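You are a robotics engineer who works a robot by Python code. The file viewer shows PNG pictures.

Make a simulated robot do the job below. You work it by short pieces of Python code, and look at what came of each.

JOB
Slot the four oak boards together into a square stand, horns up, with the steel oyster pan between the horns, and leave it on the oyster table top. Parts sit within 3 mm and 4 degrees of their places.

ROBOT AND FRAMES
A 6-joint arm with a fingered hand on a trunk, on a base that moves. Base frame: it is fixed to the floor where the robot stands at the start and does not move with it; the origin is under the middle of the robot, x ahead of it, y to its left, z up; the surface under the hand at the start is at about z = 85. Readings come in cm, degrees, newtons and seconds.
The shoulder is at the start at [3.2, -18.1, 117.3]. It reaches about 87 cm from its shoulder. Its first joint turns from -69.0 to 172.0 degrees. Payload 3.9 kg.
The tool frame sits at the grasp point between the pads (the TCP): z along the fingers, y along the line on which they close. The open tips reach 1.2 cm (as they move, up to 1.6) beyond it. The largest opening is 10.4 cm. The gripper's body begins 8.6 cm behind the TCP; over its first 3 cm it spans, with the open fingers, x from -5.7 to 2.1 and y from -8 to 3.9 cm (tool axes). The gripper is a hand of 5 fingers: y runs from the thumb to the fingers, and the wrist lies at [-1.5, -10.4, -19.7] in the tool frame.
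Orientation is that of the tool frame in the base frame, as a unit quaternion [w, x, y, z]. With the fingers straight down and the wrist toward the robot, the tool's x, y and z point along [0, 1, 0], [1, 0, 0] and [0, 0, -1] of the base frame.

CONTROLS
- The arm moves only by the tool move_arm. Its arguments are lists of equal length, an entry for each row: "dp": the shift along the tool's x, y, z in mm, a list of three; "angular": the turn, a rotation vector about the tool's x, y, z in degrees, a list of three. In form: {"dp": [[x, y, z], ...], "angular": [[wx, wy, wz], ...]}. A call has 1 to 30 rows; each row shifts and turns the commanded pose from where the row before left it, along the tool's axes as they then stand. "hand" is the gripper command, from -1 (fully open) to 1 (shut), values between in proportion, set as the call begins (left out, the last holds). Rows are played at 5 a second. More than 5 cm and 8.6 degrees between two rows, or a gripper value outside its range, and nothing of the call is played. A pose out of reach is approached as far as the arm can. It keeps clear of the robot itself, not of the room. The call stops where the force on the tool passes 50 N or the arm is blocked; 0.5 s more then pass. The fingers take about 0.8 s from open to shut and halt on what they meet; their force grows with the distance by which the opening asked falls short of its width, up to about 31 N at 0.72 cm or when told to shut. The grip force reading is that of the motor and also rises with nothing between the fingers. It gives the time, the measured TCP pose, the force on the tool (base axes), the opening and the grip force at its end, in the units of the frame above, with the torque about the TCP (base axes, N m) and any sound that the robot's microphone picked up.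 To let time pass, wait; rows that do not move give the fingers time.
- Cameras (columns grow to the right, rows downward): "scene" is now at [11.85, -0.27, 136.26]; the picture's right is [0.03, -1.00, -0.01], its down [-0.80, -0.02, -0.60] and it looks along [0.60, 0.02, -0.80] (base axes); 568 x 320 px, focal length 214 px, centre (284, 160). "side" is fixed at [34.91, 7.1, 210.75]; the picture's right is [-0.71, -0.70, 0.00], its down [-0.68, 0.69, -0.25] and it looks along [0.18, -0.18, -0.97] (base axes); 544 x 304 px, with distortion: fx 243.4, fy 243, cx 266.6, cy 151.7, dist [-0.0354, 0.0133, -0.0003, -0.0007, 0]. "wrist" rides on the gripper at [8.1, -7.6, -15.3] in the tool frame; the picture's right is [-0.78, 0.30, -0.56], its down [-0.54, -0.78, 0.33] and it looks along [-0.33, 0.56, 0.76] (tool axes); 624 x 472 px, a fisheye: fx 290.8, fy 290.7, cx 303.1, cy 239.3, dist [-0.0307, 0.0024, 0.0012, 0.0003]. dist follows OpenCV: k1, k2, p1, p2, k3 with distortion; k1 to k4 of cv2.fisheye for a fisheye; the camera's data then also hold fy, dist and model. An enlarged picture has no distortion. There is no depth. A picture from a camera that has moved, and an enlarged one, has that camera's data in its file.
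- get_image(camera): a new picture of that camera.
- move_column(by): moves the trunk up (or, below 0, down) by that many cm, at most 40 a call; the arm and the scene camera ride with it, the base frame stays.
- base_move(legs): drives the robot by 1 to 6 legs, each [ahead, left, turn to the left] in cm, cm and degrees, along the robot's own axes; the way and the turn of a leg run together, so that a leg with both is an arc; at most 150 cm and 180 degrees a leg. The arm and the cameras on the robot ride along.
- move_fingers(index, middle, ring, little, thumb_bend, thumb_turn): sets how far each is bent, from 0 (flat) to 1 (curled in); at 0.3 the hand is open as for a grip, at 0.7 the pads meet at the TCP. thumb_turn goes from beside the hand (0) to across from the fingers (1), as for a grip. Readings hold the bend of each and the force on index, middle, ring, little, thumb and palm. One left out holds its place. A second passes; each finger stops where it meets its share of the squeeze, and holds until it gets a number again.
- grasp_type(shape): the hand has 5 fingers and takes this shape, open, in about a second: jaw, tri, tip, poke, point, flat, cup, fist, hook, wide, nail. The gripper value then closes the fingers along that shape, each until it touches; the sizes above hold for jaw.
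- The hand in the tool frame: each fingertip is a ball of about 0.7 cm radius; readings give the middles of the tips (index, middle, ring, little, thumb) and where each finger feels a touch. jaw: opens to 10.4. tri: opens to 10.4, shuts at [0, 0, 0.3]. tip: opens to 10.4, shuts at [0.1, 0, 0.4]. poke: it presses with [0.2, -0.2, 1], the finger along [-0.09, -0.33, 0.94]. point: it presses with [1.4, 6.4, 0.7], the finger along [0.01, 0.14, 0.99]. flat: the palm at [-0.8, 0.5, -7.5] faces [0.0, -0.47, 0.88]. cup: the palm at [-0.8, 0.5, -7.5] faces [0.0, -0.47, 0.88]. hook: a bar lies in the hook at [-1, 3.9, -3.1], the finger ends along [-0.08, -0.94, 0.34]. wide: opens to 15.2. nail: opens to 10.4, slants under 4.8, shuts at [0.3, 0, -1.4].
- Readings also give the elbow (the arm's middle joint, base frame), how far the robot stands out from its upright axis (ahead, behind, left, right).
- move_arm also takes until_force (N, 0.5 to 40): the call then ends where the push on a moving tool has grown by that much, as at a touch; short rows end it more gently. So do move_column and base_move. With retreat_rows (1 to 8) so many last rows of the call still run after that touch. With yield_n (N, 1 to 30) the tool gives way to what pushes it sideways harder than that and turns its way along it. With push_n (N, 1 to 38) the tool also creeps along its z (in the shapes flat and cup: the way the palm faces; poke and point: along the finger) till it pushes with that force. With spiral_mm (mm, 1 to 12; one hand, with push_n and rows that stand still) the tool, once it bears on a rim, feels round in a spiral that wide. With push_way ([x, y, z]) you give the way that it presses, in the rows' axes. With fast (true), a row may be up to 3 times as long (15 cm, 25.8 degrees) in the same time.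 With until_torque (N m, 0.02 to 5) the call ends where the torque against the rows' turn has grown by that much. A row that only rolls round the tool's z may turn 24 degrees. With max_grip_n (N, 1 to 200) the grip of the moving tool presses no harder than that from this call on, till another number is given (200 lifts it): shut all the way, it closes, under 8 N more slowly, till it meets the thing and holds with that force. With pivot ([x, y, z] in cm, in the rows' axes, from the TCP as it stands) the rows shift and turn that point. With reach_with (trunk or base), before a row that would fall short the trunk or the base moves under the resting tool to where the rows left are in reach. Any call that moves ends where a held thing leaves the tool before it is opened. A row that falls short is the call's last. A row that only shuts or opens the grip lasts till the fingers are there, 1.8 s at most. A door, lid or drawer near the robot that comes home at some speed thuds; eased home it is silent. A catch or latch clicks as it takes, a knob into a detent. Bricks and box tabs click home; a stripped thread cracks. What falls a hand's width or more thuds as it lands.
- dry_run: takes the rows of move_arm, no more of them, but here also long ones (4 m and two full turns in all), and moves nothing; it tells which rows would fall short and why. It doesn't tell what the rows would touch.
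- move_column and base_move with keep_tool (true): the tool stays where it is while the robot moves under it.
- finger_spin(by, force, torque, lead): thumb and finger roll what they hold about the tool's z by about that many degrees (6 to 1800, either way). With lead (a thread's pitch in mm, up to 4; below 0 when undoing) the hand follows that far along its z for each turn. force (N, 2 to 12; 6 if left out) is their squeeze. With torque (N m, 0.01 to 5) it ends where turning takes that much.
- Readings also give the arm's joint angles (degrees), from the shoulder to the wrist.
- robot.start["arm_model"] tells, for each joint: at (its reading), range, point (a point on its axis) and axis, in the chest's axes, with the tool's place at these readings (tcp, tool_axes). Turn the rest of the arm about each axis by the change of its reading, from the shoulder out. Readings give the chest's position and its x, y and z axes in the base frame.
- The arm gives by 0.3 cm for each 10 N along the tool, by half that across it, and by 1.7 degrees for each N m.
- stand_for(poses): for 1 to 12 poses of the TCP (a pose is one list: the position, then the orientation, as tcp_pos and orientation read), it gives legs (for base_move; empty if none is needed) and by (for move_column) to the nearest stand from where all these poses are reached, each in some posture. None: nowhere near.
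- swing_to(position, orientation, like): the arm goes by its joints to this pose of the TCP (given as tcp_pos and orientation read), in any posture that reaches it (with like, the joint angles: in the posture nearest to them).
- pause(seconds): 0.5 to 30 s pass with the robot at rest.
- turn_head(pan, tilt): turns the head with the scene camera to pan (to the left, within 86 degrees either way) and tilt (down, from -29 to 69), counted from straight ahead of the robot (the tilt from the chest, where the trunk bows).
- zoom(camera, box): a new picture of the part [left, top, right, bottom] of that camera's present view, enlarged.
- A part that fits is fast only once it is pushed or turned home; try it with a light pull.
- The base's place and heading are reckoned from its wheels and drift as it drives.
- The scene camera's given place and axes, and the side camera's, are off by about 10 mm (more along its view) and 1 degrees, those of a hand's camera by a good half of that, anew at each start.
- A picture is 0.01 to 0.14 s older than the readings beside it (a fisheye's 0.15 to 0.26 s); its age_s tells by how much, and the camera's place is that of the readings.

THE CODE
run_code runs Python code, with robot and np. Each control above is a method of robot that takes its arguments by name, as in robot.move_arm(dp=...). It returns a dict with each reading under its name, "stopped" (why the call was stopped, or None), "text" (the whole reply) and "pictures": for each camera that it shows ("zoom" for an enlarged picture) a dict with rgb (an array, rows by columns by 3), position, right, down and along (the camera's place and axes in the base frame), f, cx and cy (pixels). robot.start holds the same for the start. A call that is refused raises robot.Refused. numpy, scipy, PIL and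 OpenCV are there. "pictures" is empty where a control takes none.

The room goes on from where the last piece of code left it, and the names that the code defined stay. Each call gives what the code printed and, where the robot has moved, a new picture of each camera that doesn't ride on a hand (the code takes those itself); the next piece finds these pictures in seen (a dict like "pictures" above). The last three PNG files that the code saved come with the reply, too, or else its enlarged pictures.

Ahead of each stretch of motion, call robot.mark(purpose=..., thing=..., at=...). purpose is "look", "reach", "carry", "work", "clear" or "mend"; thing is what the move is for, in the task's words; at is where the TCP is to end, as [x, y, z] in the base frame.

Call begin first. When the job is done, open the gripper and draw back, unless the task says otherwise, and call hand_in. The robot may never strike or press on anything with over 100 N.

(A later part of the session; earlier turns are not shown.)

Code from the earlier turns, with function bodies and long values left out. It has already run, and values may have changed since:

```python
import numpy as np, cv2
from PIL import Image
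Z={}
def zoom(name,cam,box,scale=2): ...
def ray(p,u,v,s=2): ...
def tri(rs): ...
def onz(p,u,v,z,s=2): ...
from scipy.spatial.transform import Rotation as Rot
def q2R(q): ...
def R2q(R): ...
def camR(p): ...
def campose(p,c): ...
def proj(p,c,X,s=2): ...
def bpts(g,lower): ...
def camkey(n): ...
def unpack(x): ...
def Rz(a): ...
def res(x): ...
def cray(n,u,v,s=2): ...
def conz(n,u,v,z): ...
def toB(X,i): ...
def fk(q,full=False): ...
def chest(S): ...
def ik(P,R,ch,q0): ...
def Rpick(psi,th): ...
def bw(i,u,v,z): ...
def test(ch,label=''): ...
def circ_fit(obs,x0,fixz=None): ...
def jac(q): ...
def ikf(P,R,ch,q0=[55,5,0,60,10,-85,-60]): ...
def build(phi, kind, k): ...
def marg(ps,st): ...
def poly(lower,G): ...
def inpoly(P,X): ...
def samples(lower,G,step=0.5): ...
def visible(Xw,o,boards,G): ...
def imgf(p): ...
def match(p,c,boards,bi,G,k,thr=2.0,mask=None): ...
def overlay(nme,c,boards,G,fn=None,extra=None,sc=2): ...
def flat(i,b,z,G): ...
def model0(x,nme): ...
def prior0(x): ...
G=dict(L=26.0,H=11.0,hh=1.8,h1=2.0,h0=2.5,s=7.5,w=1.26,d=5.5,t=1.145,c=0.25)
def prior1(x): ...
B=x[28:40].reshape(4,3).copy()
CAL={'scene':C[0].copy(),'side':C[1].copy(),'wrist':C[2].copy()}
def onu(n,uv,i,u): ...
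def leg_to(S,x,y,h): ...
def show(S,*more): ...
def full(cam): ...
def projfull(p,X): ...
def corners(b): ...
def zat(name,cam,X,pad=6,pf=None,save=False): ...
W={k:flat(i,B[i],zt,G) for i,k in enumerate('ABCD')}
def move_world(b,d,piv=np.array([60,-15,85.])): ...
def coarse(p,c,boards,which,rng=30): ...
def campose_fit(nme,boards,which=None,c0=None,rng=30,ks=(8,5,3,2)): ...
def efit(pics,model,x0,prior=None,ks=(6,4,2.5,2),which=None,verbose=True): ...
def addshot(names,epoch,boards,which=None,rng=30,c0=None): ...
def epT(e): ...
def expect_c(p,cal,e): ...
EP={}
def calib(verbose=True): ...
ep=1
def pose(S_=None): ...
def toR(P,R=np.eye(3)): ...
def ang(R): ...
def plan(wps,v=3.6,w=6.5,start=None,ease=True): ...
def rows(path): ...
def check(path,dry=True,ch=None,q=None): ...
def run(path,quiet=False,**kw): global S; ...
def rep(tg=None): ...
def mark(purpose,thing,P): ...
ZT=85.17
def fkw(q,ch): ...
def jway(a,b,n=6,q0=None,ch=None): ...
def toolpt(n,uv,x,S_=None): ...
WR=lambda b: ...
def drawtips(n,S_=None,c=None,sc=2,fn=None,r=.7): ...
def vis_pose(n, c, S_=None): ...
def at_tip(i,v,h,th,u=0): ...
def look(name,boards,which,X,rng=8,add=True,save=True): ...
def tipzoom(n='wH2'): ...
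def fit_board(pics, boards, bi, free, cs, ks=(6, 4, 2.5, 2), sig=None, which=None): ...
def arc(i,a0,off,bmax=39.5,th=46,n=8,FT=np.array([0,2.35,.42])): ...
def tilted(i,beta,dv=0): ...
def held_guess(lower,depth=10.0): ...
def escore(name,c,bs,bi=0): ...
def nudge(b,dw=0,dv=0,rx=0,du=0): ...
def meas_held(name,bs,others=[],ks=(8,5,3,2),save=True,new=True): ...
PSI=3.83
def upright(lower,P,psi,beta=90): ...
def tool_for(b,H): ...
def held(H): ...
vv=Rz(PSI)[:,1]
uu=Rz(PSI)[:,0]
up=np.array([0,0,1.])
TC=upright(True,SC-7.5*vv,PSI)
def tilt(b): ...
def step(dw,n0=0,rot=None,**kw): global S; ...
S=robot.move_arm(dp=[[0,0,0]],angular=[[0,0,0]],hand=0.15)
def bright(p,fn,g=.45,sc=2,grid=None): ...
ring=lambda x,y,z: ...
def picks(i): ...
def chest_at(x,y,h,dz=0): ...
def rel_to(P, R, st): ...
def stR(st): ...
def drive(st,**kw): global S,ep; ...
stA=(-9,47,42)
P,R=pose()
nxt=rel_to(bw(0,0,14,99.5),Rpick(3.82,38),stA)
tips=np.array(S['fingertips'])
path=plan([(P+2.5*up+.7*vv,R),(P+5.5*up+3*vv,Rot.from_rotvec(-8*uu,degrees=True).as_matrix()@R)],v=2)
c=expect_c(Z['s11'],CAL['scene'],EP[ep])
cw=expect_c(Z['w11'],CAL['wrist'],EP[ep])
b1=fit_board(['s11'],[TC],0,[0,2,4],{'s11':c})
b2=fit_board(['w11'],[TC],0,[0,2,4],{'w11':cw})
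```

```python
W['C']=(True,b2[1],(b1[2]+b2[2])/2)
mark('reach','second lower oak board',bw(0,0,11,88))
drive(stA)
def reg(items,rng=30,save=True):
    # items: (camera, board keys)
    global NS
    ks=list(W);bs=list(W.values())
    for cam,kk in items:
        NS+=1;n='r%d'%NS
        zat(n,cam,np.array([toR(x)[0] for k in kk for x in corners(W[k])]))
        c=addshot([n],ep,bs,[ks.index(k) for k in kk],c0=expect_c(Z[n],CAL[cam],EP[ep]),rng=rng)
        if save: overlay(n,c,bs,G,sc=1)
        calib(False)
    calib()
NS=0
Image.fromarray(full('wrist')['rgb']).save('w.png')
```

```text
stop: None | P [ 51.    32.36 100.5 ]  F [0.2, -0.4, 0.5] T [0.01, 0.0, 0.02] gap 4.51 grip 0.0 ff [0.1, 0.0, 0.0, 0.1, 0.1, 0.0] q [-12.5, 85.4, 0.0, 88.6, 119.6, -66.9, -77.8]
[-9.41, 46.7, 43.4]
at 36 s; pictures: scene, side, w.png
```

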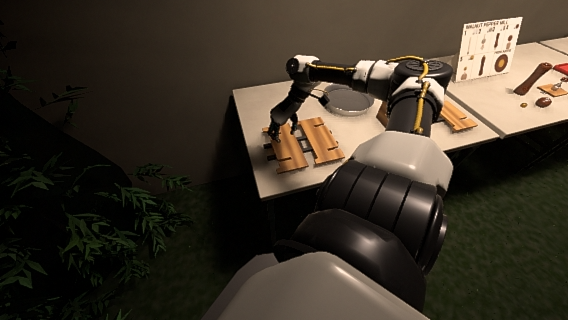

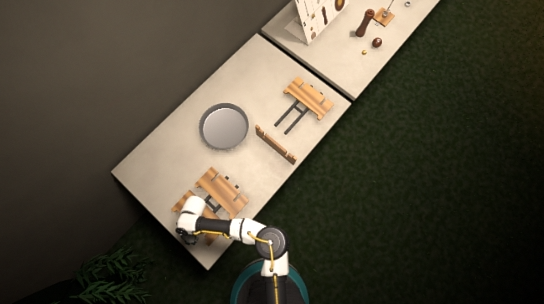

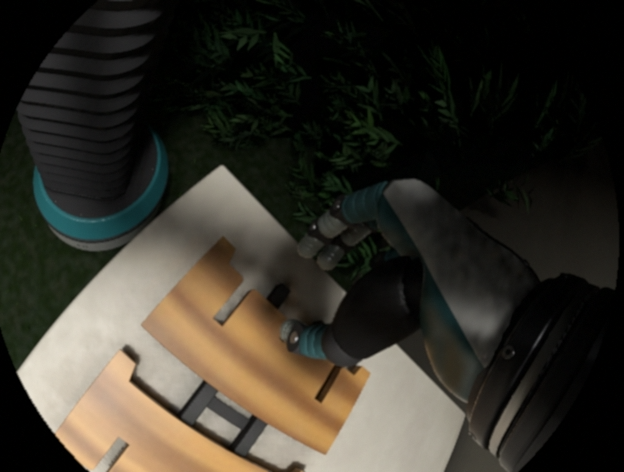

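```python
reg([('scene','AB'),('wrist','A')])
P,R=pose();print(P)
FT=np.array([0,2.35,.42])
def approach(i): return [at_tip(i,13.6,6.5,50),at_tip(i,12.6,2.6,46),at_tip(i,12.2,1.5,46)]
wp=approach(0);path=plan(wp,v=2.5);check(path,dry=False);print(np.array([p for p,_ in path]).T)
```

```text
r1/0:294,0.34 r1/1:298,0.24
['r1'] [-1.07  0.21 -1.52 -0.9   1.38  0.38] [0.18 0.16 0.11 0.1  0.12 0.05]
r2/0:281,0.29
['r2'] [-0.45  0.7  -0.73 -1.15  0.3   0.93] [0.16 0.12 0.07 0.22 0.29 0.1 ]
[[-0.62  0.65 -1.85 -0.93  0.43 -0.58]
 [ 0.02 -0.16  1.13  0.24  0.04 -0.21]
 [-0.21  0.29 -0.22  0.1   0.16  0.04]] z -0.051 sd wrist [0.04 0.04 0.08 0.05 0.05 0.06 0.07]
{1: array([ 0.29,  0.95, -0.04,  0.06, -0.05,  0.95]), 2: array([ 0.73,  1.29, -0.06,  0.  ,  0.01,  1.35])}
[('wCD', 2.2), ('s1AB', 1.6), ('w1CD', 2.2), ('w1AB', 1.9), ('w2C', 2.0), ('s2D', 1.3), ('w3', 2.4), ('w4', 2.3), ('r1', 1.2), ('r2', 2.4)]
[ 50.91  32.06 100.59]
rows 11 margins [38, 36, 32, 21, 14, 11, 10, 11, 13, 16, 19, 21] end q [ 32.  29.   0.  55.  17. -94. -68.] elbow [ 28.  35. 112.]
[[ 50.91  51.56  52.77  54.12  55.27  56.2   56.89  57.33  57.48  57.51  57.54  57.56]
 [ 32.06  32.61  33.57  34.52  35.22  35.71  36.02  36.17  36.2   35.76  35.25  34.94]
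 [100.59 100.51 100.18  99.51  98.57  97.43  96.14  94.74  93.27  91.17  89.41  88.6 ]]
at 36 s; pictures: r1_o.png, r2_o.png
```

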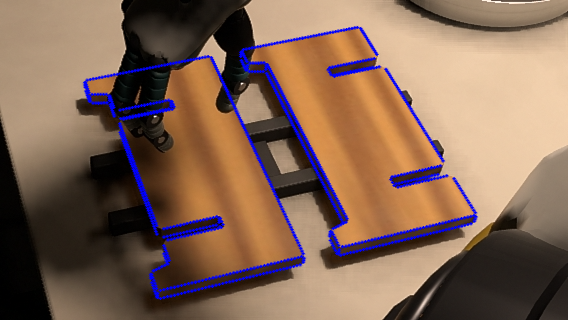

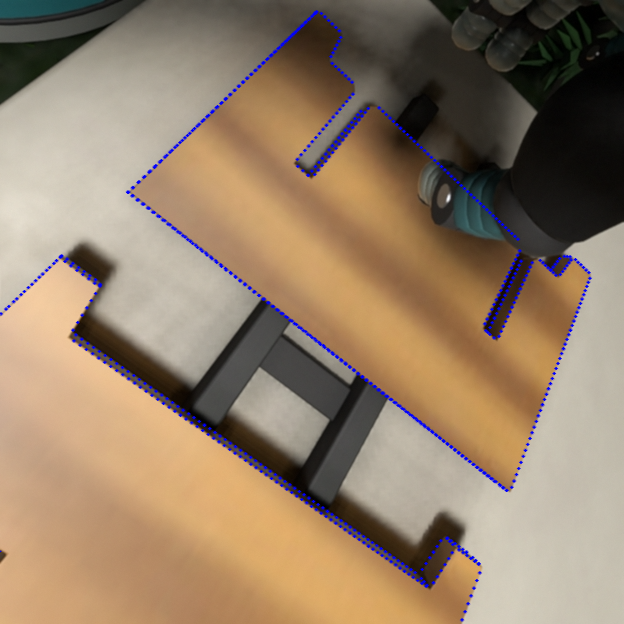

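```python
path=plan(wp,v=2.2,w=5);check(path,dry=False)
run(path,hand=0.37)
ks=list(W);WL=list(W.values())
Pv,Rv=look('w12',WL,[0,1],corners(W['A']),save=False)
for t in S['fingertips']: print(toB(Pv+Rv@t,0)-[0,0,ZT])
tipzoom()
```

```text
rows 13 margins [38, 36, 35, 25, 18, 13, 11, 10, 11, 12, 13, 17, 20, 21] end q [ 32.  29.   0.  55.  17. -94. -68.] elbow [ 28.  35. 112.]
stop: None | P [57.64 35.09 88.7 ] ('err', [0.08, 0.15, 0.1], [0.0, -0.0, 0.0]) F [0.1, -0.2, 0.0] T [-0.02, 0.02, 0.0] gap 3.02 grip 0.1 ff [0.1, 0.1, 0.0, 0.0, 0.0, 0.1] q [32.0, 28.7, 0.0, 56.1, 17.3, -94.0, -67.8]
  > joints allow a turn about the tool's z of: [150.0, -20.0]
w12/0:222,0.33 w12/1:251,0.31
['w12'] [-0.7   1.53  0.06 -0.13 -0.4   1.24] [0.03 0.03 0.02 0.06 0.06 0.04]
vision - reading [-0.1  -0.28 -0.06] [-0.09  0.16  0.01]
[-0.79 12.04  1.6 ]
[ 0.85 11.98  1.53]
[ 2.51 14.08  7.91]
[ 3.6  14.36  8.37]
[-0.05  8.83  4.89]
at 40 s; pictures: scene, side, wH2.png
```

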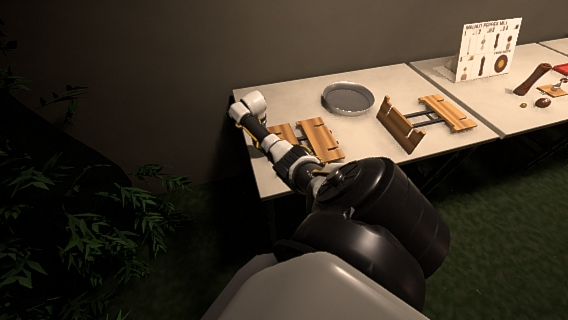

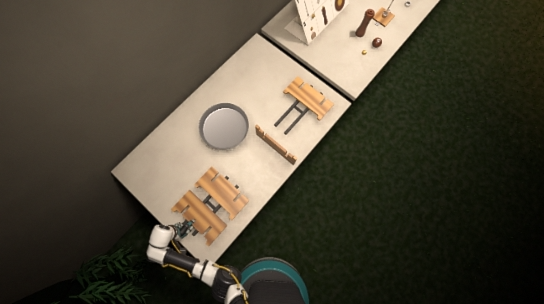

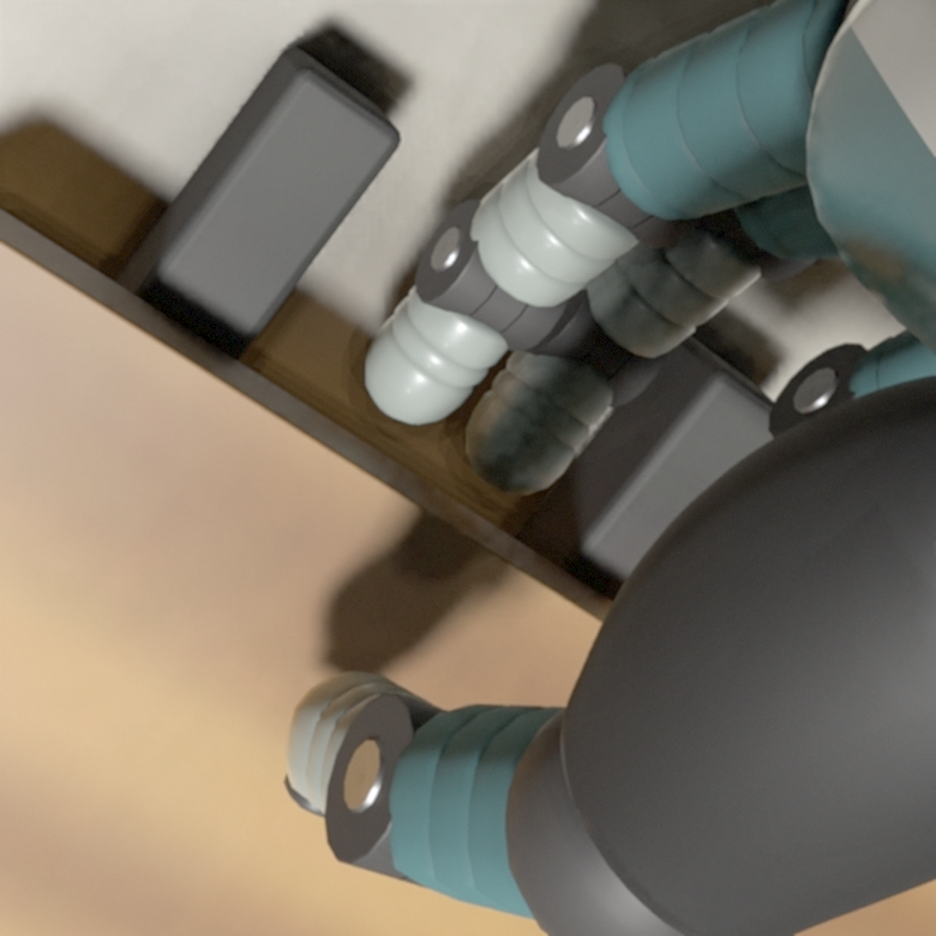

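```python
def slide_in(i,Pv):
    P,R=pose();off=P-Pv
    wp=[(at_tip(i,v,h,46)[0]+off,Rpick(B[i,2],46)) for v,h in ((11.9,.88),(11.5,.79),(10.15,.79))]
    path=plan(wp[:2],v=.35,ease=False);path+=plan(wp[2:],v=.45,start=path[-1],ease=False)[1:]
    run(path)
def check_under(i,key,name,ref):
    ks=list(W);bs=list(W.values())
    zat(name,'wrist',np.array([toR(x)[0] for x in corners(W[key])]));c=expect_c(Z[name],CAL['wrist'],EP[ep])
    c=campose_fit(name,bs,[ks.index(key)],c0=c,rng=10)[0];Pv,Rv=vis_pose(name,c)
    print('vision - reading',Pv-pose()[0]);tp=np.array([toB(Pv+Rv@S['fingertips'][j],i)-[0,0,ZT] for j in (0,1,4)]);print(tp)
    overlay(name,c,bs,G,sc=1);return Pv,tp
slide_in(0,Pv)
Pv,tp=check_under(0,'A','w13','B')
```

```text
stop: None | P [57.72 33.23 87.96] ('err', [-0.07, 0.05, 0.0], [0.0, 0.0, 0.1]) F [0.0, 1.9, 0.1] T [0.0, -0.02, -0.01] gap 3.3 grip 0.1 ff [0.9, 1.1, 0.0, 0.0, 0.0, 0.0] q [30.8, 30.5, 0.0, 55.1, 19.2, -92.2, -69.0]
  > touch: [[0.9, 2.38, -0.82], [-0.86, 4.29, -0.11], -, -, -]
  > joints allow a turn about the tool's z of: [150.0, -20.0]
w13/0:223,0.34
vision - reading [-0.03 -0.43 -0.05]
[[-0.78 10.1   0.79]
 [ 0.84 10.21  0.93]
 [-0.04  6.82  4.16]]
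at 42 s; pictures: scene, side, w13_o.png
```

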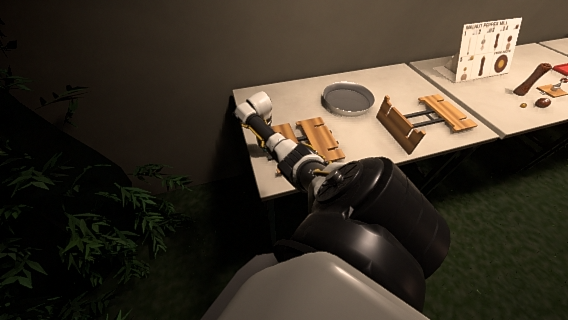

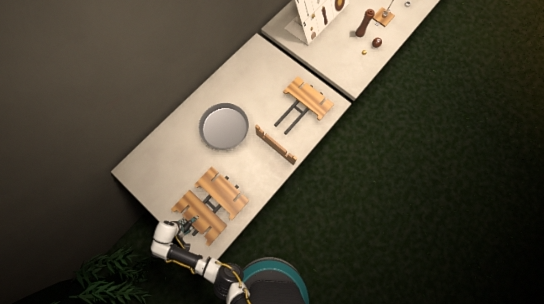

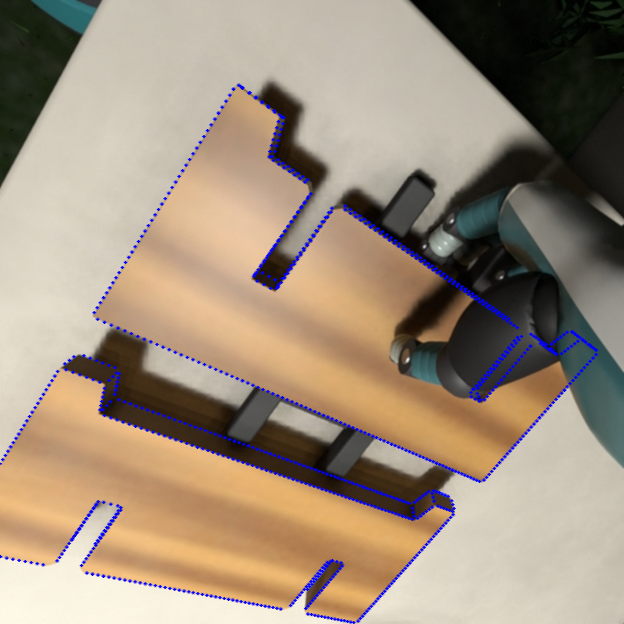

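```python
def tilt_grip(i,Pv,a0,thing,name):
    global S
    P,R=pose();off=P-Pv;wp=arc(i,a0,off);path=plan(wp[1:],v=1.0);check(path,dry=False)
    mark('work',thing,wp[-1][0]);run(path)
    b=tilted(i,39.5);b=(b[0],b[1],b[2]+off);H,b=meas_held(name,[b,nudge(b,dw=.3),nudge(b,dw=-.3)],save=False)
    P,R=pose();tv=max((b[1].T@(P+R@S['fingertips'][j]-b[2]))[1] for j in (0,1))
    if tv>10.4: print('too shallow');return H,b
    S=robot.move_arm(dp=[[0,0,0]],angular=[[0,0,0]],hand=1);rep()
    return meas_held(name+'g',[b,nudge(b,dw=.25,rx=1.3),nudge(b,dw=.6,rx=3.5)])
H,bA=tilt_grip(0,Pv,10.2,'second lower oak board','w14')
```

```text
rows 10 margins [23, 22, 21, 19, 18, 16, 15, 14, 13, 12, 12] end q [  28.   37.    0.   67.   26. -102.  -67.] elbow [ 28.  30. 113.]
stop: None | P [58.   31.33 94.67] ('err', [0.12, 0.21, 0.05], [0.0, -0.0, 0.0]) F [0.1, 1.0, -1.1] T [0.01, 0.01, 0.01] gap 3.04 grip 0.0 ff [0.5, 0.4, 0.0, 0.0, 0.0, 0.0] q [28.3, 36.8, 0.0, 68.2, 25.7, -103.0, -66.4]
  > touch: [[0.87, 1.65, 0.42], [-0.94, 1.69, 0.31], -, -, -]
  > joints allow a turn about the tool's z of: [180.0, -30.0]
[193, 193, 92]
in hand: TCP in board [ 0.27 10.27  0.98] rot vs ideal (tool axes) [ 7.08 -0.4   0.13]
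  tips [[-0.64, 10.04, -1.39], [1.22, 10.15, -1.32], [0.24, 9.73, 3.24]]
stop: None | P [58.03 31.29 94.62]  F [1.0, -0.4, -0.4] T [0.04, 0.0, -0.02] gap 1.44 grip 31.5 ff [14.2, 12.3, 0.0, 0.0, 24.9, 0.0] q [28.2, 36.8, 0.0, 68.2, 25.7, -102.9, -66.4]
  > mean force: [-0.07, 0.18, -0.74]
  > touch: [[0.93, 1.61, 0.35], [-0.99, 1.56, 0.19], -, -, [0.12, 0.42, 0.01]]
  > joints allow a turn about the tool's z of: [180.0, -30.0]
[198, 198, 198]
in hand: TCP in board [ 0.29 10.23  0.94] rot vs ideal (tool axes) [ 6.3  -0.35  0.01]
  tips [[-0.63, 10.02, -1.1], [1.19, 10.14, -1.1], [0.22, 10.09, 1.07]]
at 47 s; pictures: scene, side, w14g_o.png
```

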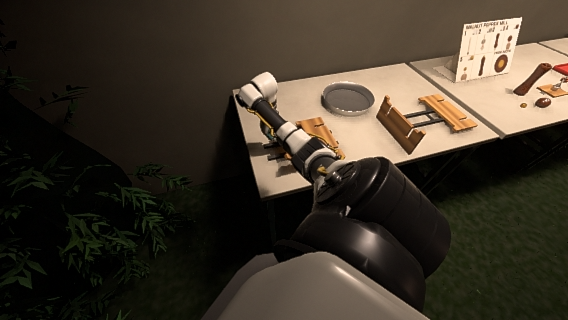

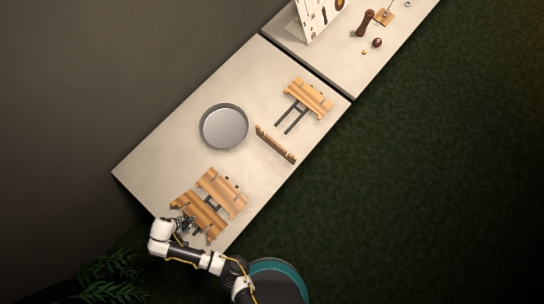

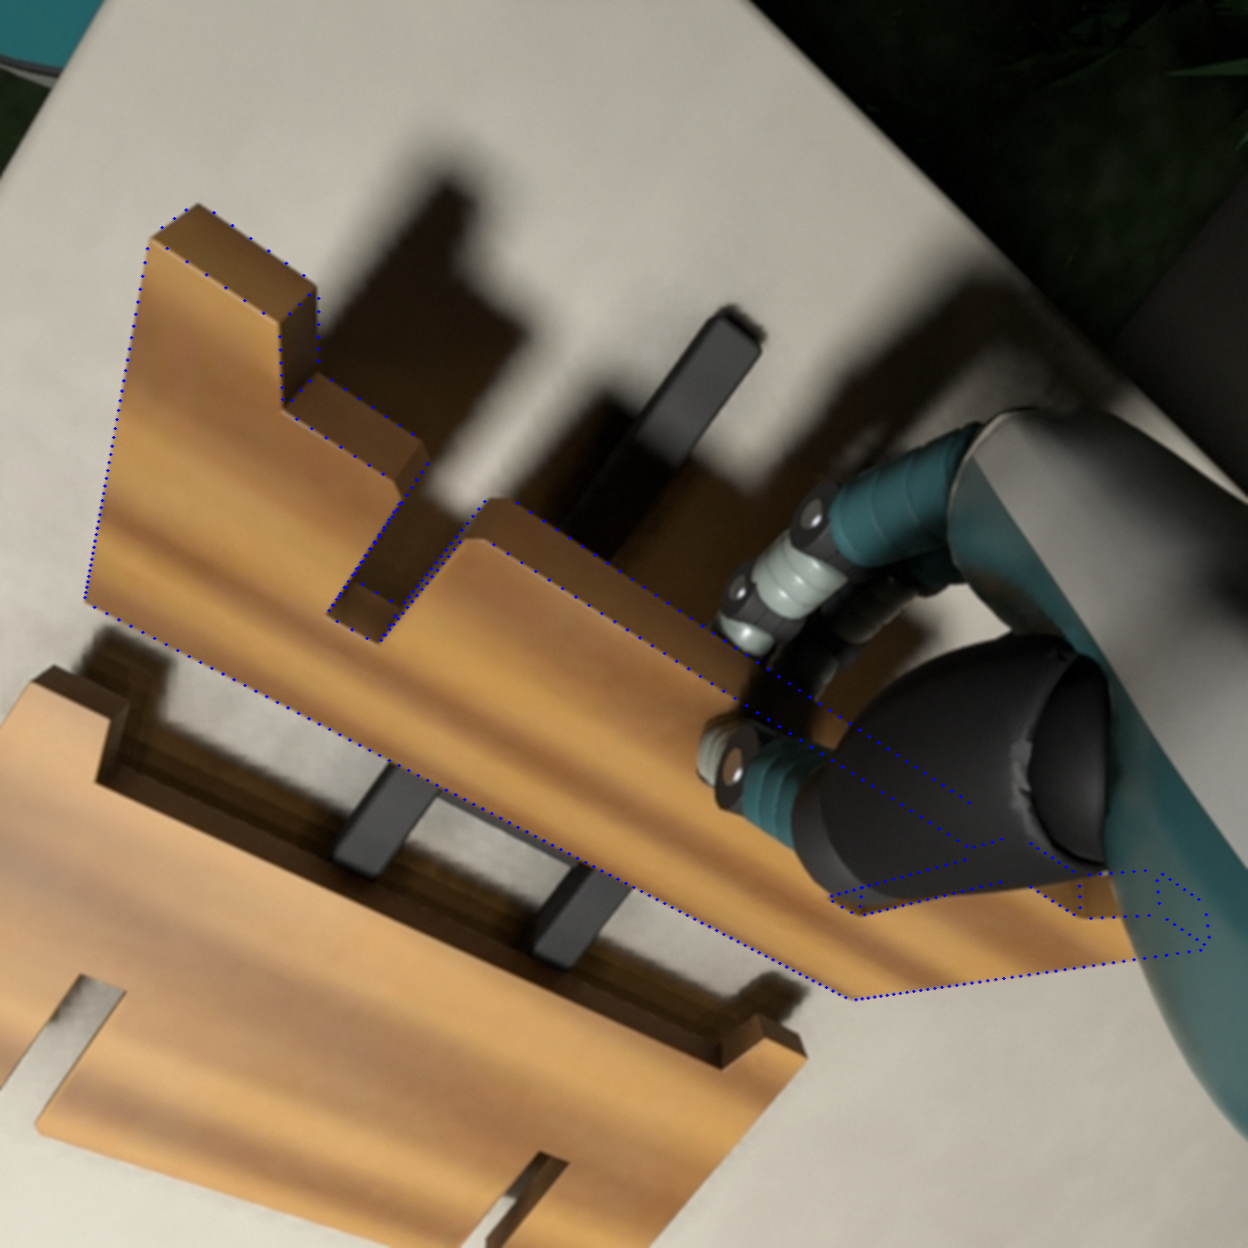

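```python
Cn=-W['C'][1][:,2];Cu=W['C'][1][:,0];psiC=np.degrees(np.arctan2(Cu[1],Cu[0]));print(psiC,W['C'][2])
TA=upright(True,W['C'][2]+15*Cn,psiC)
def lifted(b,dz,dv=np.zeros(3)): return (b[0],b[1],b[2]+dz*up+dv)
for st in [(-1,22,28),(-1,18,28),(-2,15,28),(-3,15,25),(-1,18,24),(0,24,24)]:
    print(st,[(lambda r:(r[0].round(0).tolist(),int(r[1])))(ikf(*tool_for(lifted(TA,dz),H),chest_at(*st),[0,65,0,70,100,-80,-90])) for dz in (0,6)])
```

```text
3.8937933130276754 [ 56.49 -21.02  85.17]
(-1, 22, 28) [([10.0, 62.0, 0.0, 67.0, 103.0, -87.0, -87.0], 28), ([7.0, 70.0, 0.0, 74.0, 112.0, -85.0, -82.0], 29)]
(-1, 18, 28) [([10.0, 59.0, 0.0, 74.0, 101.0, -84.0, -81.0], 30), ([7.0, 68.0, 0.0, 81.0, 109.0, -83.0, -76.0], 32)]
(-2, 15, 28) [([14.0, 55.0, 0.0, 75.0, 95.0, -86.0, -78.0], 29), ([13.0, 62.0, 0.0, 82.0, 102.0, -86.0, -71.0], 29)]
(-3, 15, 25) [([24.0, 47.0, 0.0, 69.0, 86.0, -93.0, -79.0], 22), ([24.0, 52.0, 0.0, 77.0, 92.0, -95.0, -72.0], 20)]
(-1, 18, 24) [([19.0, 51.0, 0.0, 72.0, 91.0, -92.0, -81.0], 23), ([19.0, 57.0, 0.0, 79.0, 97.0, -92.0, -73.0], 22)]
(0, 24, 24) [([18.0, 56.0, 0.0, 64.0, 96.0, -93.0, -89.0], 21), ([16.0, 64.0, 0.0, 72.0, 104.0, -93.0, -82.0], 21)]
at 47 s; pictures: none, as the robot has not moved
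```

```python
stP=(-1,19,26)
Tn=rel_to(*tool_for(lifted(TA,6),H),stP);bn=(True,Tn[1]@H[1],Tn[0]+Tn[1]@H[2]);print(bn[2],tilt(bn))
wp=[tool_for(upright(True,bA[2]+1.2*up+.8*vv,PSI,45),H),tool_for(upright(True,bA[2]*.55+bn[2]*.45+[0,0,.3],PSI+6,67),H),Tn]
path=plan(wp,v=2,w=5);check(path);print(np.array([(p+r@H[2]) for p,r in path]).T)
```

```text
[52.52 38.59 91.17] [-0.    0.   16.11]
rows 13 margins [13, 12, 11, 12, 13, 16, 19, 23, 25, 27, 27, 27, 26, 25] end q [ 15.  62.   0.  77. 102. -90. -76.] elbow [ 29.  18. 121.]
every row is in reach
fingertips at the last pose, as now bent (base frame): [[50.9, 40.3, 101.1], [52.6, 41.0, 101.2], [55.4, 38.4, 107.4], [56.4, 38.7, 107.9], [52.4, 38.6, 101.2]]
[[58.32 58.32 58.26 57.99 57.49 56.85 56.18 55.61 55.07 54.49 53.9  53.28 52.77 52.52]
 [24.05 24.31 24.92 25.84 26.95 28.2  29.52 30.85 32.22 33.66 35.16 36.7  37.96 38.59]
 [87.34 87.86 88.57 88.86 89.01 89.1  89.21 89.41 89.67 89.98 90.32 90.69 91.   91.17]]
at 47 s; pictures: scene, side
```

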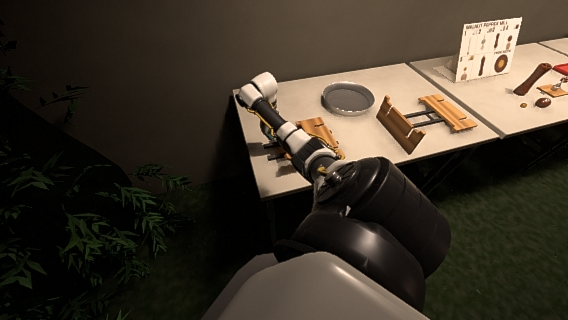

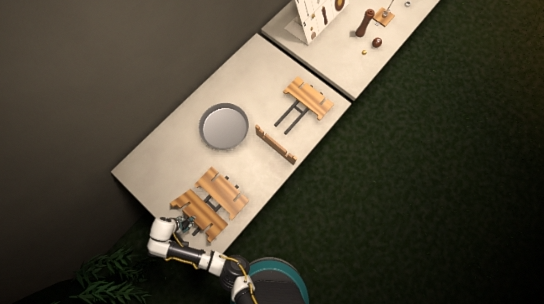

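```python
mark('carry','second lower oak board',tool_for(TA,H)[0])
run(path)
b=held(H);H,bA=meas_held('w15',[b,nudge(b,rx=2),nudge(b,rx=-2)],save=False)
if bA[2][2]>90.3 and S['grasp_force']>25:
    drive(stP)
    W['A']=held(H)
    reg([('scene','B'),('scene','C')])
    print(held(H)[2],TA[2])
```

```text
stop: None | P [ 52.98  37.68 101.46] ('err', [-0.13, -0.13, 0.06], [-0.5, -0.1, -0.1]) F [0.3, 0.0, -2.2] T [0.03, 0.0, -0.01] gap 1.43 grip 30.9 ff [13.8, 12.4, 0.0, 0.0, 26.2, 0.0] q [13.2, 64.0, 0.0, 79.5, 103.7, -88.2, -74.8]
  > touch: [[0.97, 1.47, 0.38], [-0.9, 1.57, 0.2], -, -, [0.18, 0.25, 0.12]]
  > joints allow a turn about the tool's z of: [30.0, -20.0]
[171, 171, 171]
in hand: TCP in board [0.09 9.96 0.82] rot vs ideal (tool axes) [ 5.99 -0.52 -1.65]
  tips [[-0.85, 9.8, -1.13], [0.9, 9.89, -1.19], [0.11, 9.9, 0.96]]
stop: None | P [ 54.97  -7.5  101.38]  F [0.0, -0.6, -2.6] T [0.0, -0.02, 0.03] gap 1.4 grip 30.8 ff [13.5, 11.2, 0.0, 0.1, 24.7, 0.1] q [13.3, 63.9, 0.0, 79.4, 103.7, -88.2, -74.8]
  > touch: [[0.8, 1.5, 0.23], [-0.9, 1.49, 0.18], -, -, [0.02, 0.36, 0.11]]
[-1.58, 19.5, 26.9]
r3/1:291,0.19
['r3'] [-0.76  1.04 -2.03 -0.87  1.1   0.25] [0.35 0.33 0.21 0.24 0.24 0.16]
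r4/2:285,0.29
['r4'] [-0.9   0.46 -2.46 -1.18  1.21  0.36] [0.34 0.29 0.23 0.19 0.21 0.1 ]
[[-0.62  0.65 -1.82 -0.94  0.42 -0.59]
 [ 0.02 -0.16  1.18  0.24  0.04 -0.21]
 [-0.21  0.31 -0.15  0.12  0.15  0.01]] z -0.099 sd wrist [0.04 0.04 0.07 0.05 0.05 0.06 0.07]
{2: array([ 0.81,  1.43, -0.11,  0.02, -0.  ,  1.37]), 3: array([ 0.86,  0.79, -0.1 , -0.01, -0.01,  1.09])}
[('w1AB', 1.7), ('w2C', 1.7), ('s2D', 1.1), ('w3', 2.4), ('w4', 2.1), ('r1', 1.7), ('r2', 3.1), ('w12', 2.4), ('r3', 0.8), ('r4', 1.8)]
[54.66 -6.22 91.47] [55.47 -6.06 85.17]
at 53 s; pictures: scene, side, r3_o.png, r4_o.png
```

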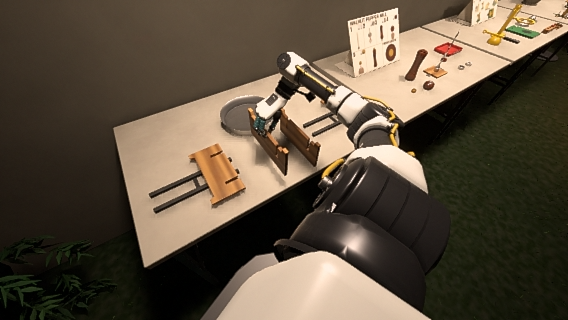

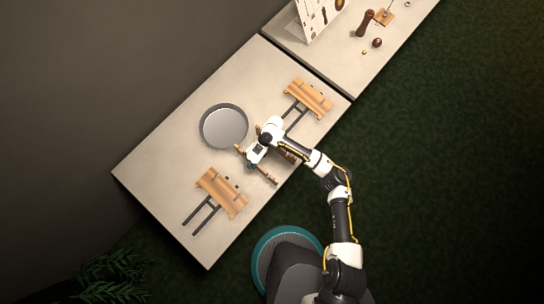

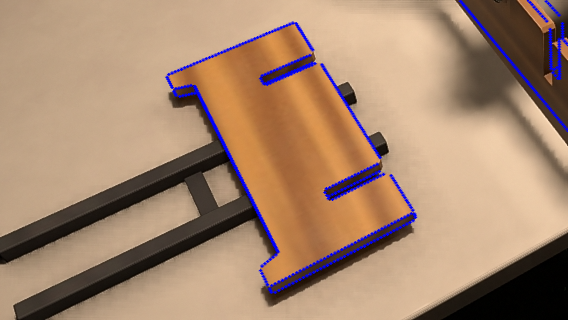

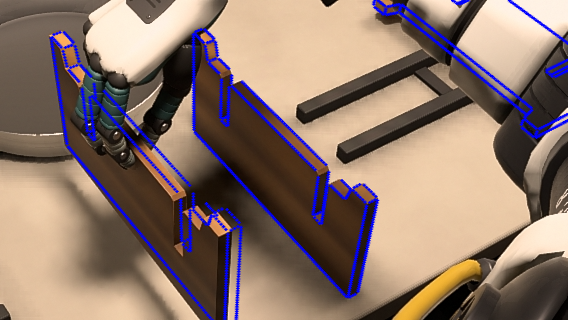

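```python
def bmove(b,d):
    lower,R,t=b;mid=np.array([0,5.5,0]);R2=R@Rot.from_rotvec(np.radians(d[3:])).as_matrix();return (lower,R2,t+R@(mid+d[:3])-R2@mid)
CSIDE=CAL['side'].copy()
def survey(free,cams=('scene','side','wrist'),hand=None,ks=(6,4,2.5,2),save=('scene',),wk=None):
    # free: {key: dof list}; refits these boards in W with small per-picture camera errors
    global NS
    keys=list(W);pics=[];cs={};which={}
    X=np.vstack([corners(W[k]) for k in free])
    for cam in cams:
        NS+=1;n='v%d%s'%(NS,cam[:2]);kk=(wk or [hand]) if cam=='wrist' else list(free)
        if cam=='side': zat(n,cam,X,pad=3);cs[n]=CSIDE
        else: zat(n,cam,np.array([toR(x)[0] for k in kk for x in corners(W[k])]),pad=3);cs[n]=expect_c(Z[n],CAL[cam],EP[ep])
        pics.append(n);which[n]=[keys.index(k) for k in kk]
    nb=sum(len(v) for v in free.values())
    def un(x):
        o=0;bs=dict(W)
        for k,f in free.items():
            d=np.zeros(6);d[f]=x[o:o+len(f)];o+=len(f);bs[k]=bmove(W[k],d)
        return bs
    def model(x,n):
        i=pics.index(n);return cs[n]+x[nb+6*i:nb+6*i+6],list(un(x).values()),G
    sg=np.concatenate([[.1]*3+[.08]*3 if Z[n]['cam']!='side' else [.15]*3+[.08]*3 for n in pics])
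    x=efit(pics,model,np.zeros(nb+6*len(pics)),lambda x:np.r_[x[:nb]/3,x[nb:]/sg],ks=ks,which=which)
    print('moved',x[:nb],'sd',efit.sd[:nb]);print('cam',x[nb:].reshape(-1,6).round(2).tolist())
    Wn=un(x)
    for n in pics:
        if Z[n]['cam'] in save: overlay(n,*model(x,n))
    W.update(Wn)
    if hand:
        P,R=pose();b=W[hand];return (b[0],R.T@b[1],R.T@(b[2]-P))
def diff(b,t):
    return (t[1].T@(b[2]-t[2])).round(2).tolist(),np.degrees(Rot.from_matrix(t[1].T@b[1]).as_rotvec()).round(2).tolist()
FL=[0,2,4];ALL=[0,1,2,3,4,5]
b=held(H);H,W['A']=meas_held('w16',[b],save=False)
path=plan([tool_for(lifted(TA,3.5),H),tool_for(lifted(TA,1.0),H)],v=1.5);run(path)
W['A']=held(H)
H=survey({'A':ALL,'C':FL},hand='A',save=('scene','side'))
def targetA():
    c=W['C'];return (True,c[1],c[2]-15*c[1][:,2])
print('A vs target (u,v,w / rot)',diff(W['A'],targetA()))
```

```text
[165]
in hand: TCP in board [-0.01 10.17  0.77] rot vs ideal (tool axes) [ 5.46 -1.04 -0.13]
  tips [[-0.79, 10.05, -1.15], [0.86, 10.14, -1.15], [-0.06, 10.05, 0.93]]
stop: None | P [55.68 -6.83 96.48] ('err', [0.17, -0.01, 0.15], [-0.0, -0.2, -0.2]) F [-0.2, -0.9, -1.9] T [-0.01, -0.03, 0.01] gap 1.42 grip 30.8 ff [13.3, 11.3, 0.0, 0.1, 24.5, 0.1] q [17.1, 55.8, 0.0, 71.9, 94.6, -90.7, -80.0]
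  > touch: [[0.86, 1.54, 0.27], [-0.93, 1.44, 0.18], -, -, [-0.06, 0.32, 0.09]]
  > joints allow a turn about the tool's z of: [50.0, -20.0]
v5sc/0:280,0.31 v5sc/2:289,0.35 v6si/0:288,0.33 v6si/2:209,0.45 v7wr/0:237,0.43
moved [-0.18  0.04 -0.13  0.33 -0.1   0.32 -0.13 -0.15  0.01] sd [0.08 0.06 0.08 0.09 0.06 0.11 0.09 0.09 0.1 ]
cam [[0.01, 0.03, -0.09, -0.05, -0.01, 0.02], [-0.01, 0.01, -0.05, -0.01, -0.02, -0.01], [0.06, 0.06, -0.01, -0.03, 0.01, 0.0]]
A vs target (u,v,w / rot) ([0.19, 1.18, 0.02], [0.3, -0.27, 0.55])
at 55 s; pictures: scene, side, v5sc_o.png, v6si_o.png
```

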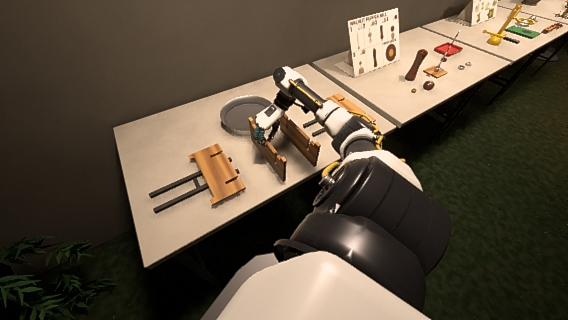

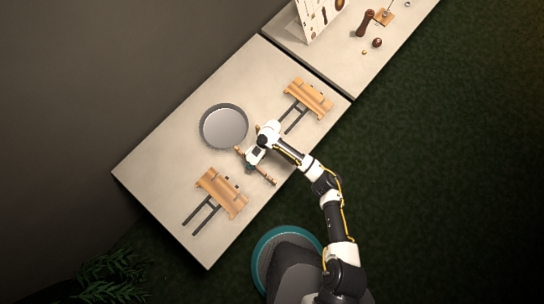

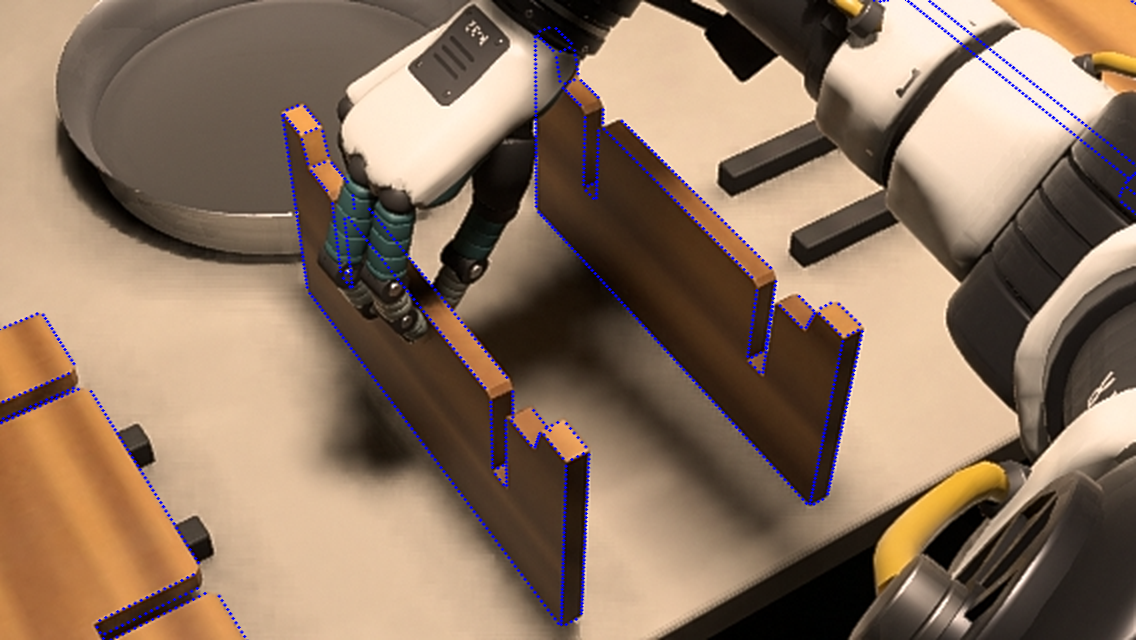

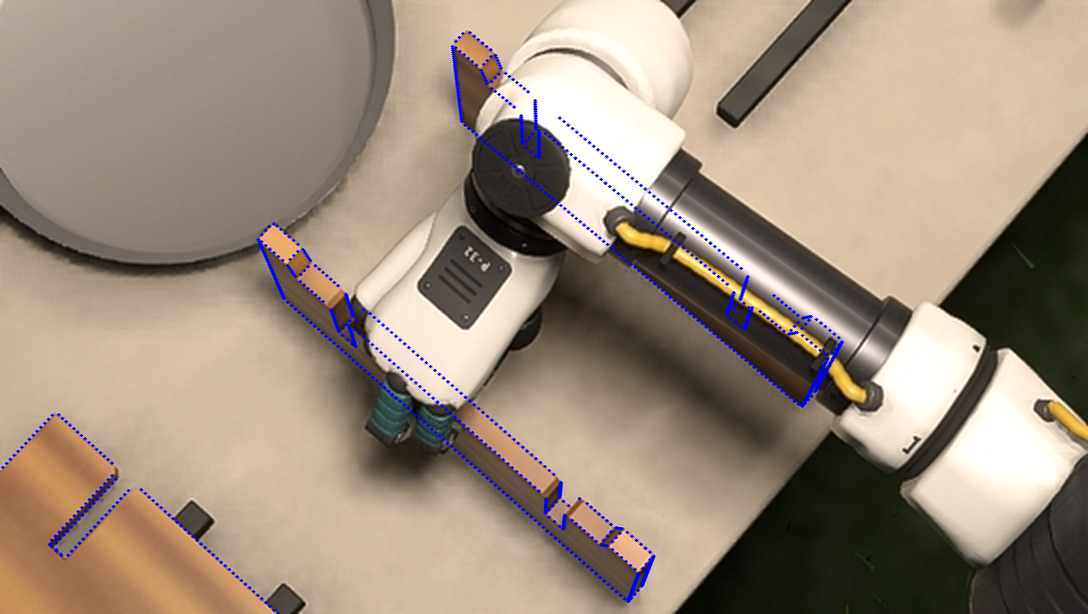

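```python
TA=targetA()
path=plan([tool_for(lifted(TA,.25),H)],v=.35,ease=False);run(path)
W['A']=held(H)
H=survey({'A':ALL,'C':FL},hand='A',save=(),ks=(4,2.5,2))
print('A vs target',diff(W['A'],targetA()))
```

```text
stop: None | P [55.52 -6.79 95.43] ('err', [-0.06, -0.02, -0.12], [0.3, 0.3, 0.2]) F [0.0, 0.4, -2.2] T [-0.01, -0.02, -0.01] gap 1.42 grip 31.0 ff [13.3, 11.3, 0.0, 0.0, 24.5, 0.1] q [18.4, 54.0, 0.0, 69.7, 92.7, -92.0, -81.2]
  > touch: [[0.8, 1.53, 0.33], [-0.87, 1.47, 0.18], -, -, [0.09, 0.3, 0.1]]
  > joints allow a turn about the tool's z of: [50.0, -20.0]
v8sc/0:279,0.34 v8sc/2:282,0.35 v9si/0:287,0.32 v9si/2:223,0.52 v10wr/0:238,0.42
moved [ 0.08 -0.07 -0.03 -0.3   0.04  0.17 -0.01 -0.07 -0.03] sd [0.08 0.06 0.08 0.09 0.06 0.12 0.09 0.09 0.1 ]
cam [[0.0, 0.02, -0.07, -0.06, -0.03, 0.0], [-0.04, -0.0, -0.01, -0.01, -0.03, 0.0], [0.03, 0.05, -0.03, -0.04, 0.02, -0.01]]
A vs target ([-0.01, 0.06, 0.03], [0.04, 0.29, -0.06])
at 56 s; pictures: scene, side, 144_zoom.png, 146_zoom.png, 148_zoom.png
```

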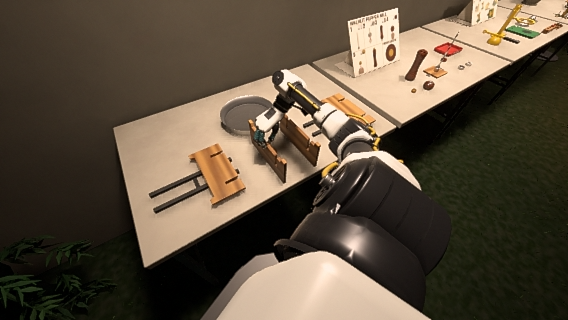

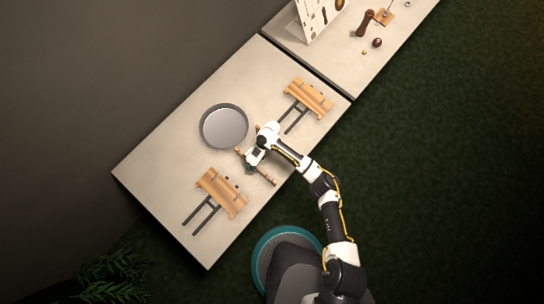

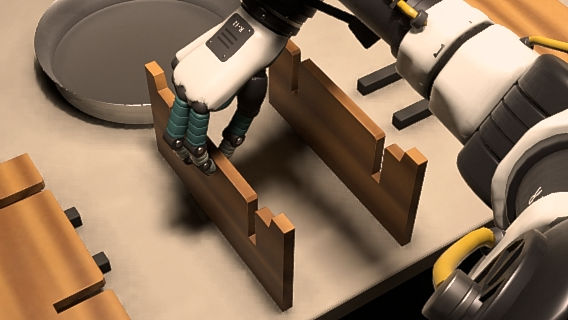

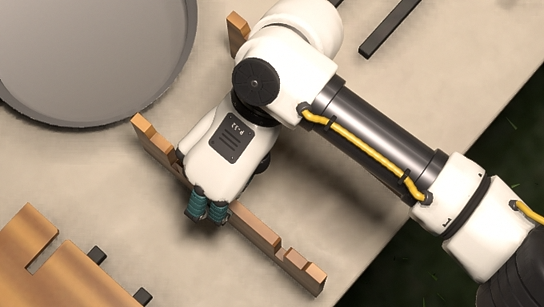

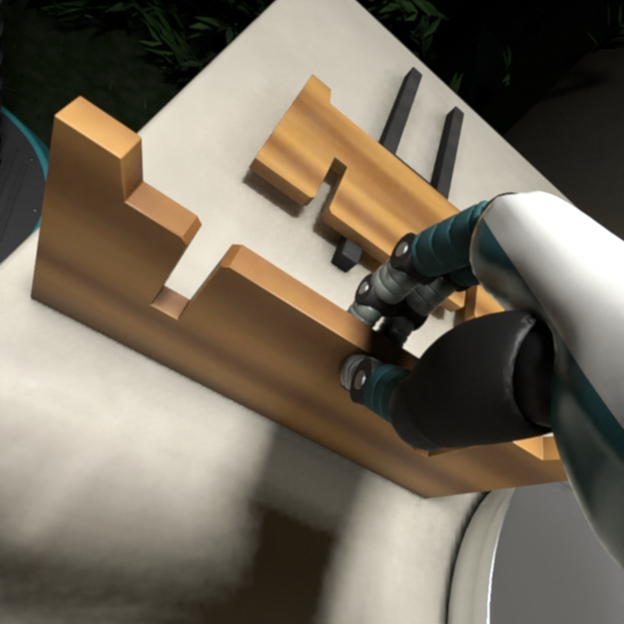

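```python
step(np.array([0,0,-.25])+.03*Cn,3,rot=[0,0,-.2])
W['A']=held(H)
H=survey({'A':ALL,'C':FL},hand='A',save=(),ks=(4,2.5,2))
print('A vs target',diff(W['A'],targetA()))
Image.new('RGB',(4,4)).save('none.png')
```

```text
stop: None | P [55.5  -6.62 95.33]  F [0.2, -0.3, 0.2] T [-0.02, -0.02, 0.03] gap 1.41 grip 31.1 ff [13.5, 11.6, 0.0, 0.1, 24.8, 0.0] q [18.3, 53.9, 0.0, 69.6, 92.6, -91.9, -81.4]
  > mean force: [0.04, -0.08, -0.66]
  > touch: [[0.74, 1.52, 0.32], [-0.9, 1.53, 0.22], -, -, [0.06, 0.28, 0.12]]
  > joints allow a turn about the tool's z of: [50.0, -30.0]
v11sc/0:279,0.33 v11sc/2:281,0.34 v12si/0:291,0.31 v12si/2:212,0.50 v13wr/0:236,0.42
moved [-0.02 -0.01  0.16  0.13  0.1   0.17  0.03  0.08 -0.02] sd [0.08 0.06 0.08 0.09 0.06 0.11 0.09 0.09 0.1 ]
cam [[0.01, 0.0, -0.06, -0.04, -0.02, 0.03], [-0.02, -0.03, -0.01, 0.01, -0.03, 0.0], [-0.0, 0.04, 0.03, -0.02, -0.01, -0.01]]
A vs target ([-0.05, -0.04, -0.07], [0.17, 0.29, 0.1])
at 57 s; pictures: scene, side
```

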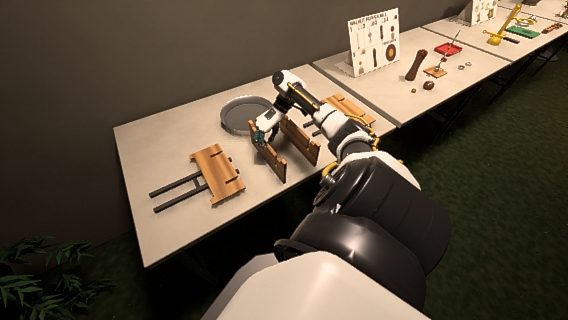

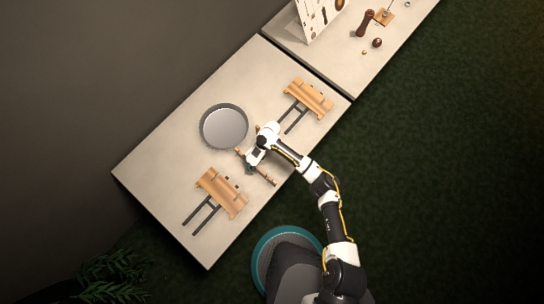

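```python
P,R=pose();mark('clear','second lower oak board',P+5.5*up+3*vv)
step([0,0,-.04],0,hand=0.15);print(S['fingertips'])
P,R=pose()
path=plan([(P+2.5*up+.7*vv,R),(P+5.5*up+3.5*vv,Rot.from_rotvec(-10*uu,degrees=True).as_matrix()@R)],v=2);check(path,dry=False);run(path)
def stand_flat(b):
    psi=np.degrees(np.arctan2(b[1][1,0],b[1][0,0]));return upright(b[0],[b[2][0],b[2][1],ZT],psi)
W['A']=stand_flat(W['A'])
survey({'A':FL,'C':FL},cams=('scene','side'),save=('scene',),ks=(4,2.5,2))
print('A vs target',diff(W['A'],targetA()))
```

```text
stop: None | P [55.44 -6.73 95.15]  F [-0.4, -0.2, -0.4] T [-0.02, 0.03, -0.01] gap 4.53 grip 0.1 ff [0.0, 0.1, 0.0, 0.0, 0.0, 0.1] q [18.2, 53.9, 0.0, 69.6, 92.6, -91.9, -81.4]
  > joints allow a turn about the tool's z of: [50.0, -30.0]
[[0.9, 2.9, 0.42], [-0.91, 2.9, 0.42], [-2.41, -0.71, -5.61], [-3.75, -0.77, -6.42], [-0.04, -2.96, 0.23]]
rows 6 margins [22, 22, 22, 22, 22, 21, 19] end q [ 19.  54.   0.  87.  84. -95. -65.] elbow [ 28. -16. 117.]
stop: None | P [ 55.23  -3.09 100.59] ('err', [0.02, 0.14, -0.06], [-0.2, -0.3, -0.2]) F [-0.5, 0.5, 0.3] T [-0.02, 0.0, 0.05] gap 4.49 grip 0.1 ff [0.0, 0.0, 0.0, 0.0, 0.0, 0.0] q [18.0, 54.1, 0.0, 88.0, 84.0, -94.9, -63.4]
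  > joints allow a turn about the tool's z of: [160.0, -20.0]
v14sc/0:269,0.29 v14sc/2:292,0.31 v15si/0:281,0.35 v15si/2:179,0.40
moved [ 0.    0.03  0.01  0.06  0.06 -0.02] sd [0.12 0.12 0.09 0.12 0.13 0.11]
cam [[0.01, -0.02, -0.06, -0.01, -0.01, 0.03], [-0.04, -0.04, -0.04, 0.02, -0.02, -0.01]]
A vs target ([-0.12, 0.0, -0.1], [-0.0, 0.32, 0.0])
at 61 s; pictures: scene, side, v14sc_o.png
```

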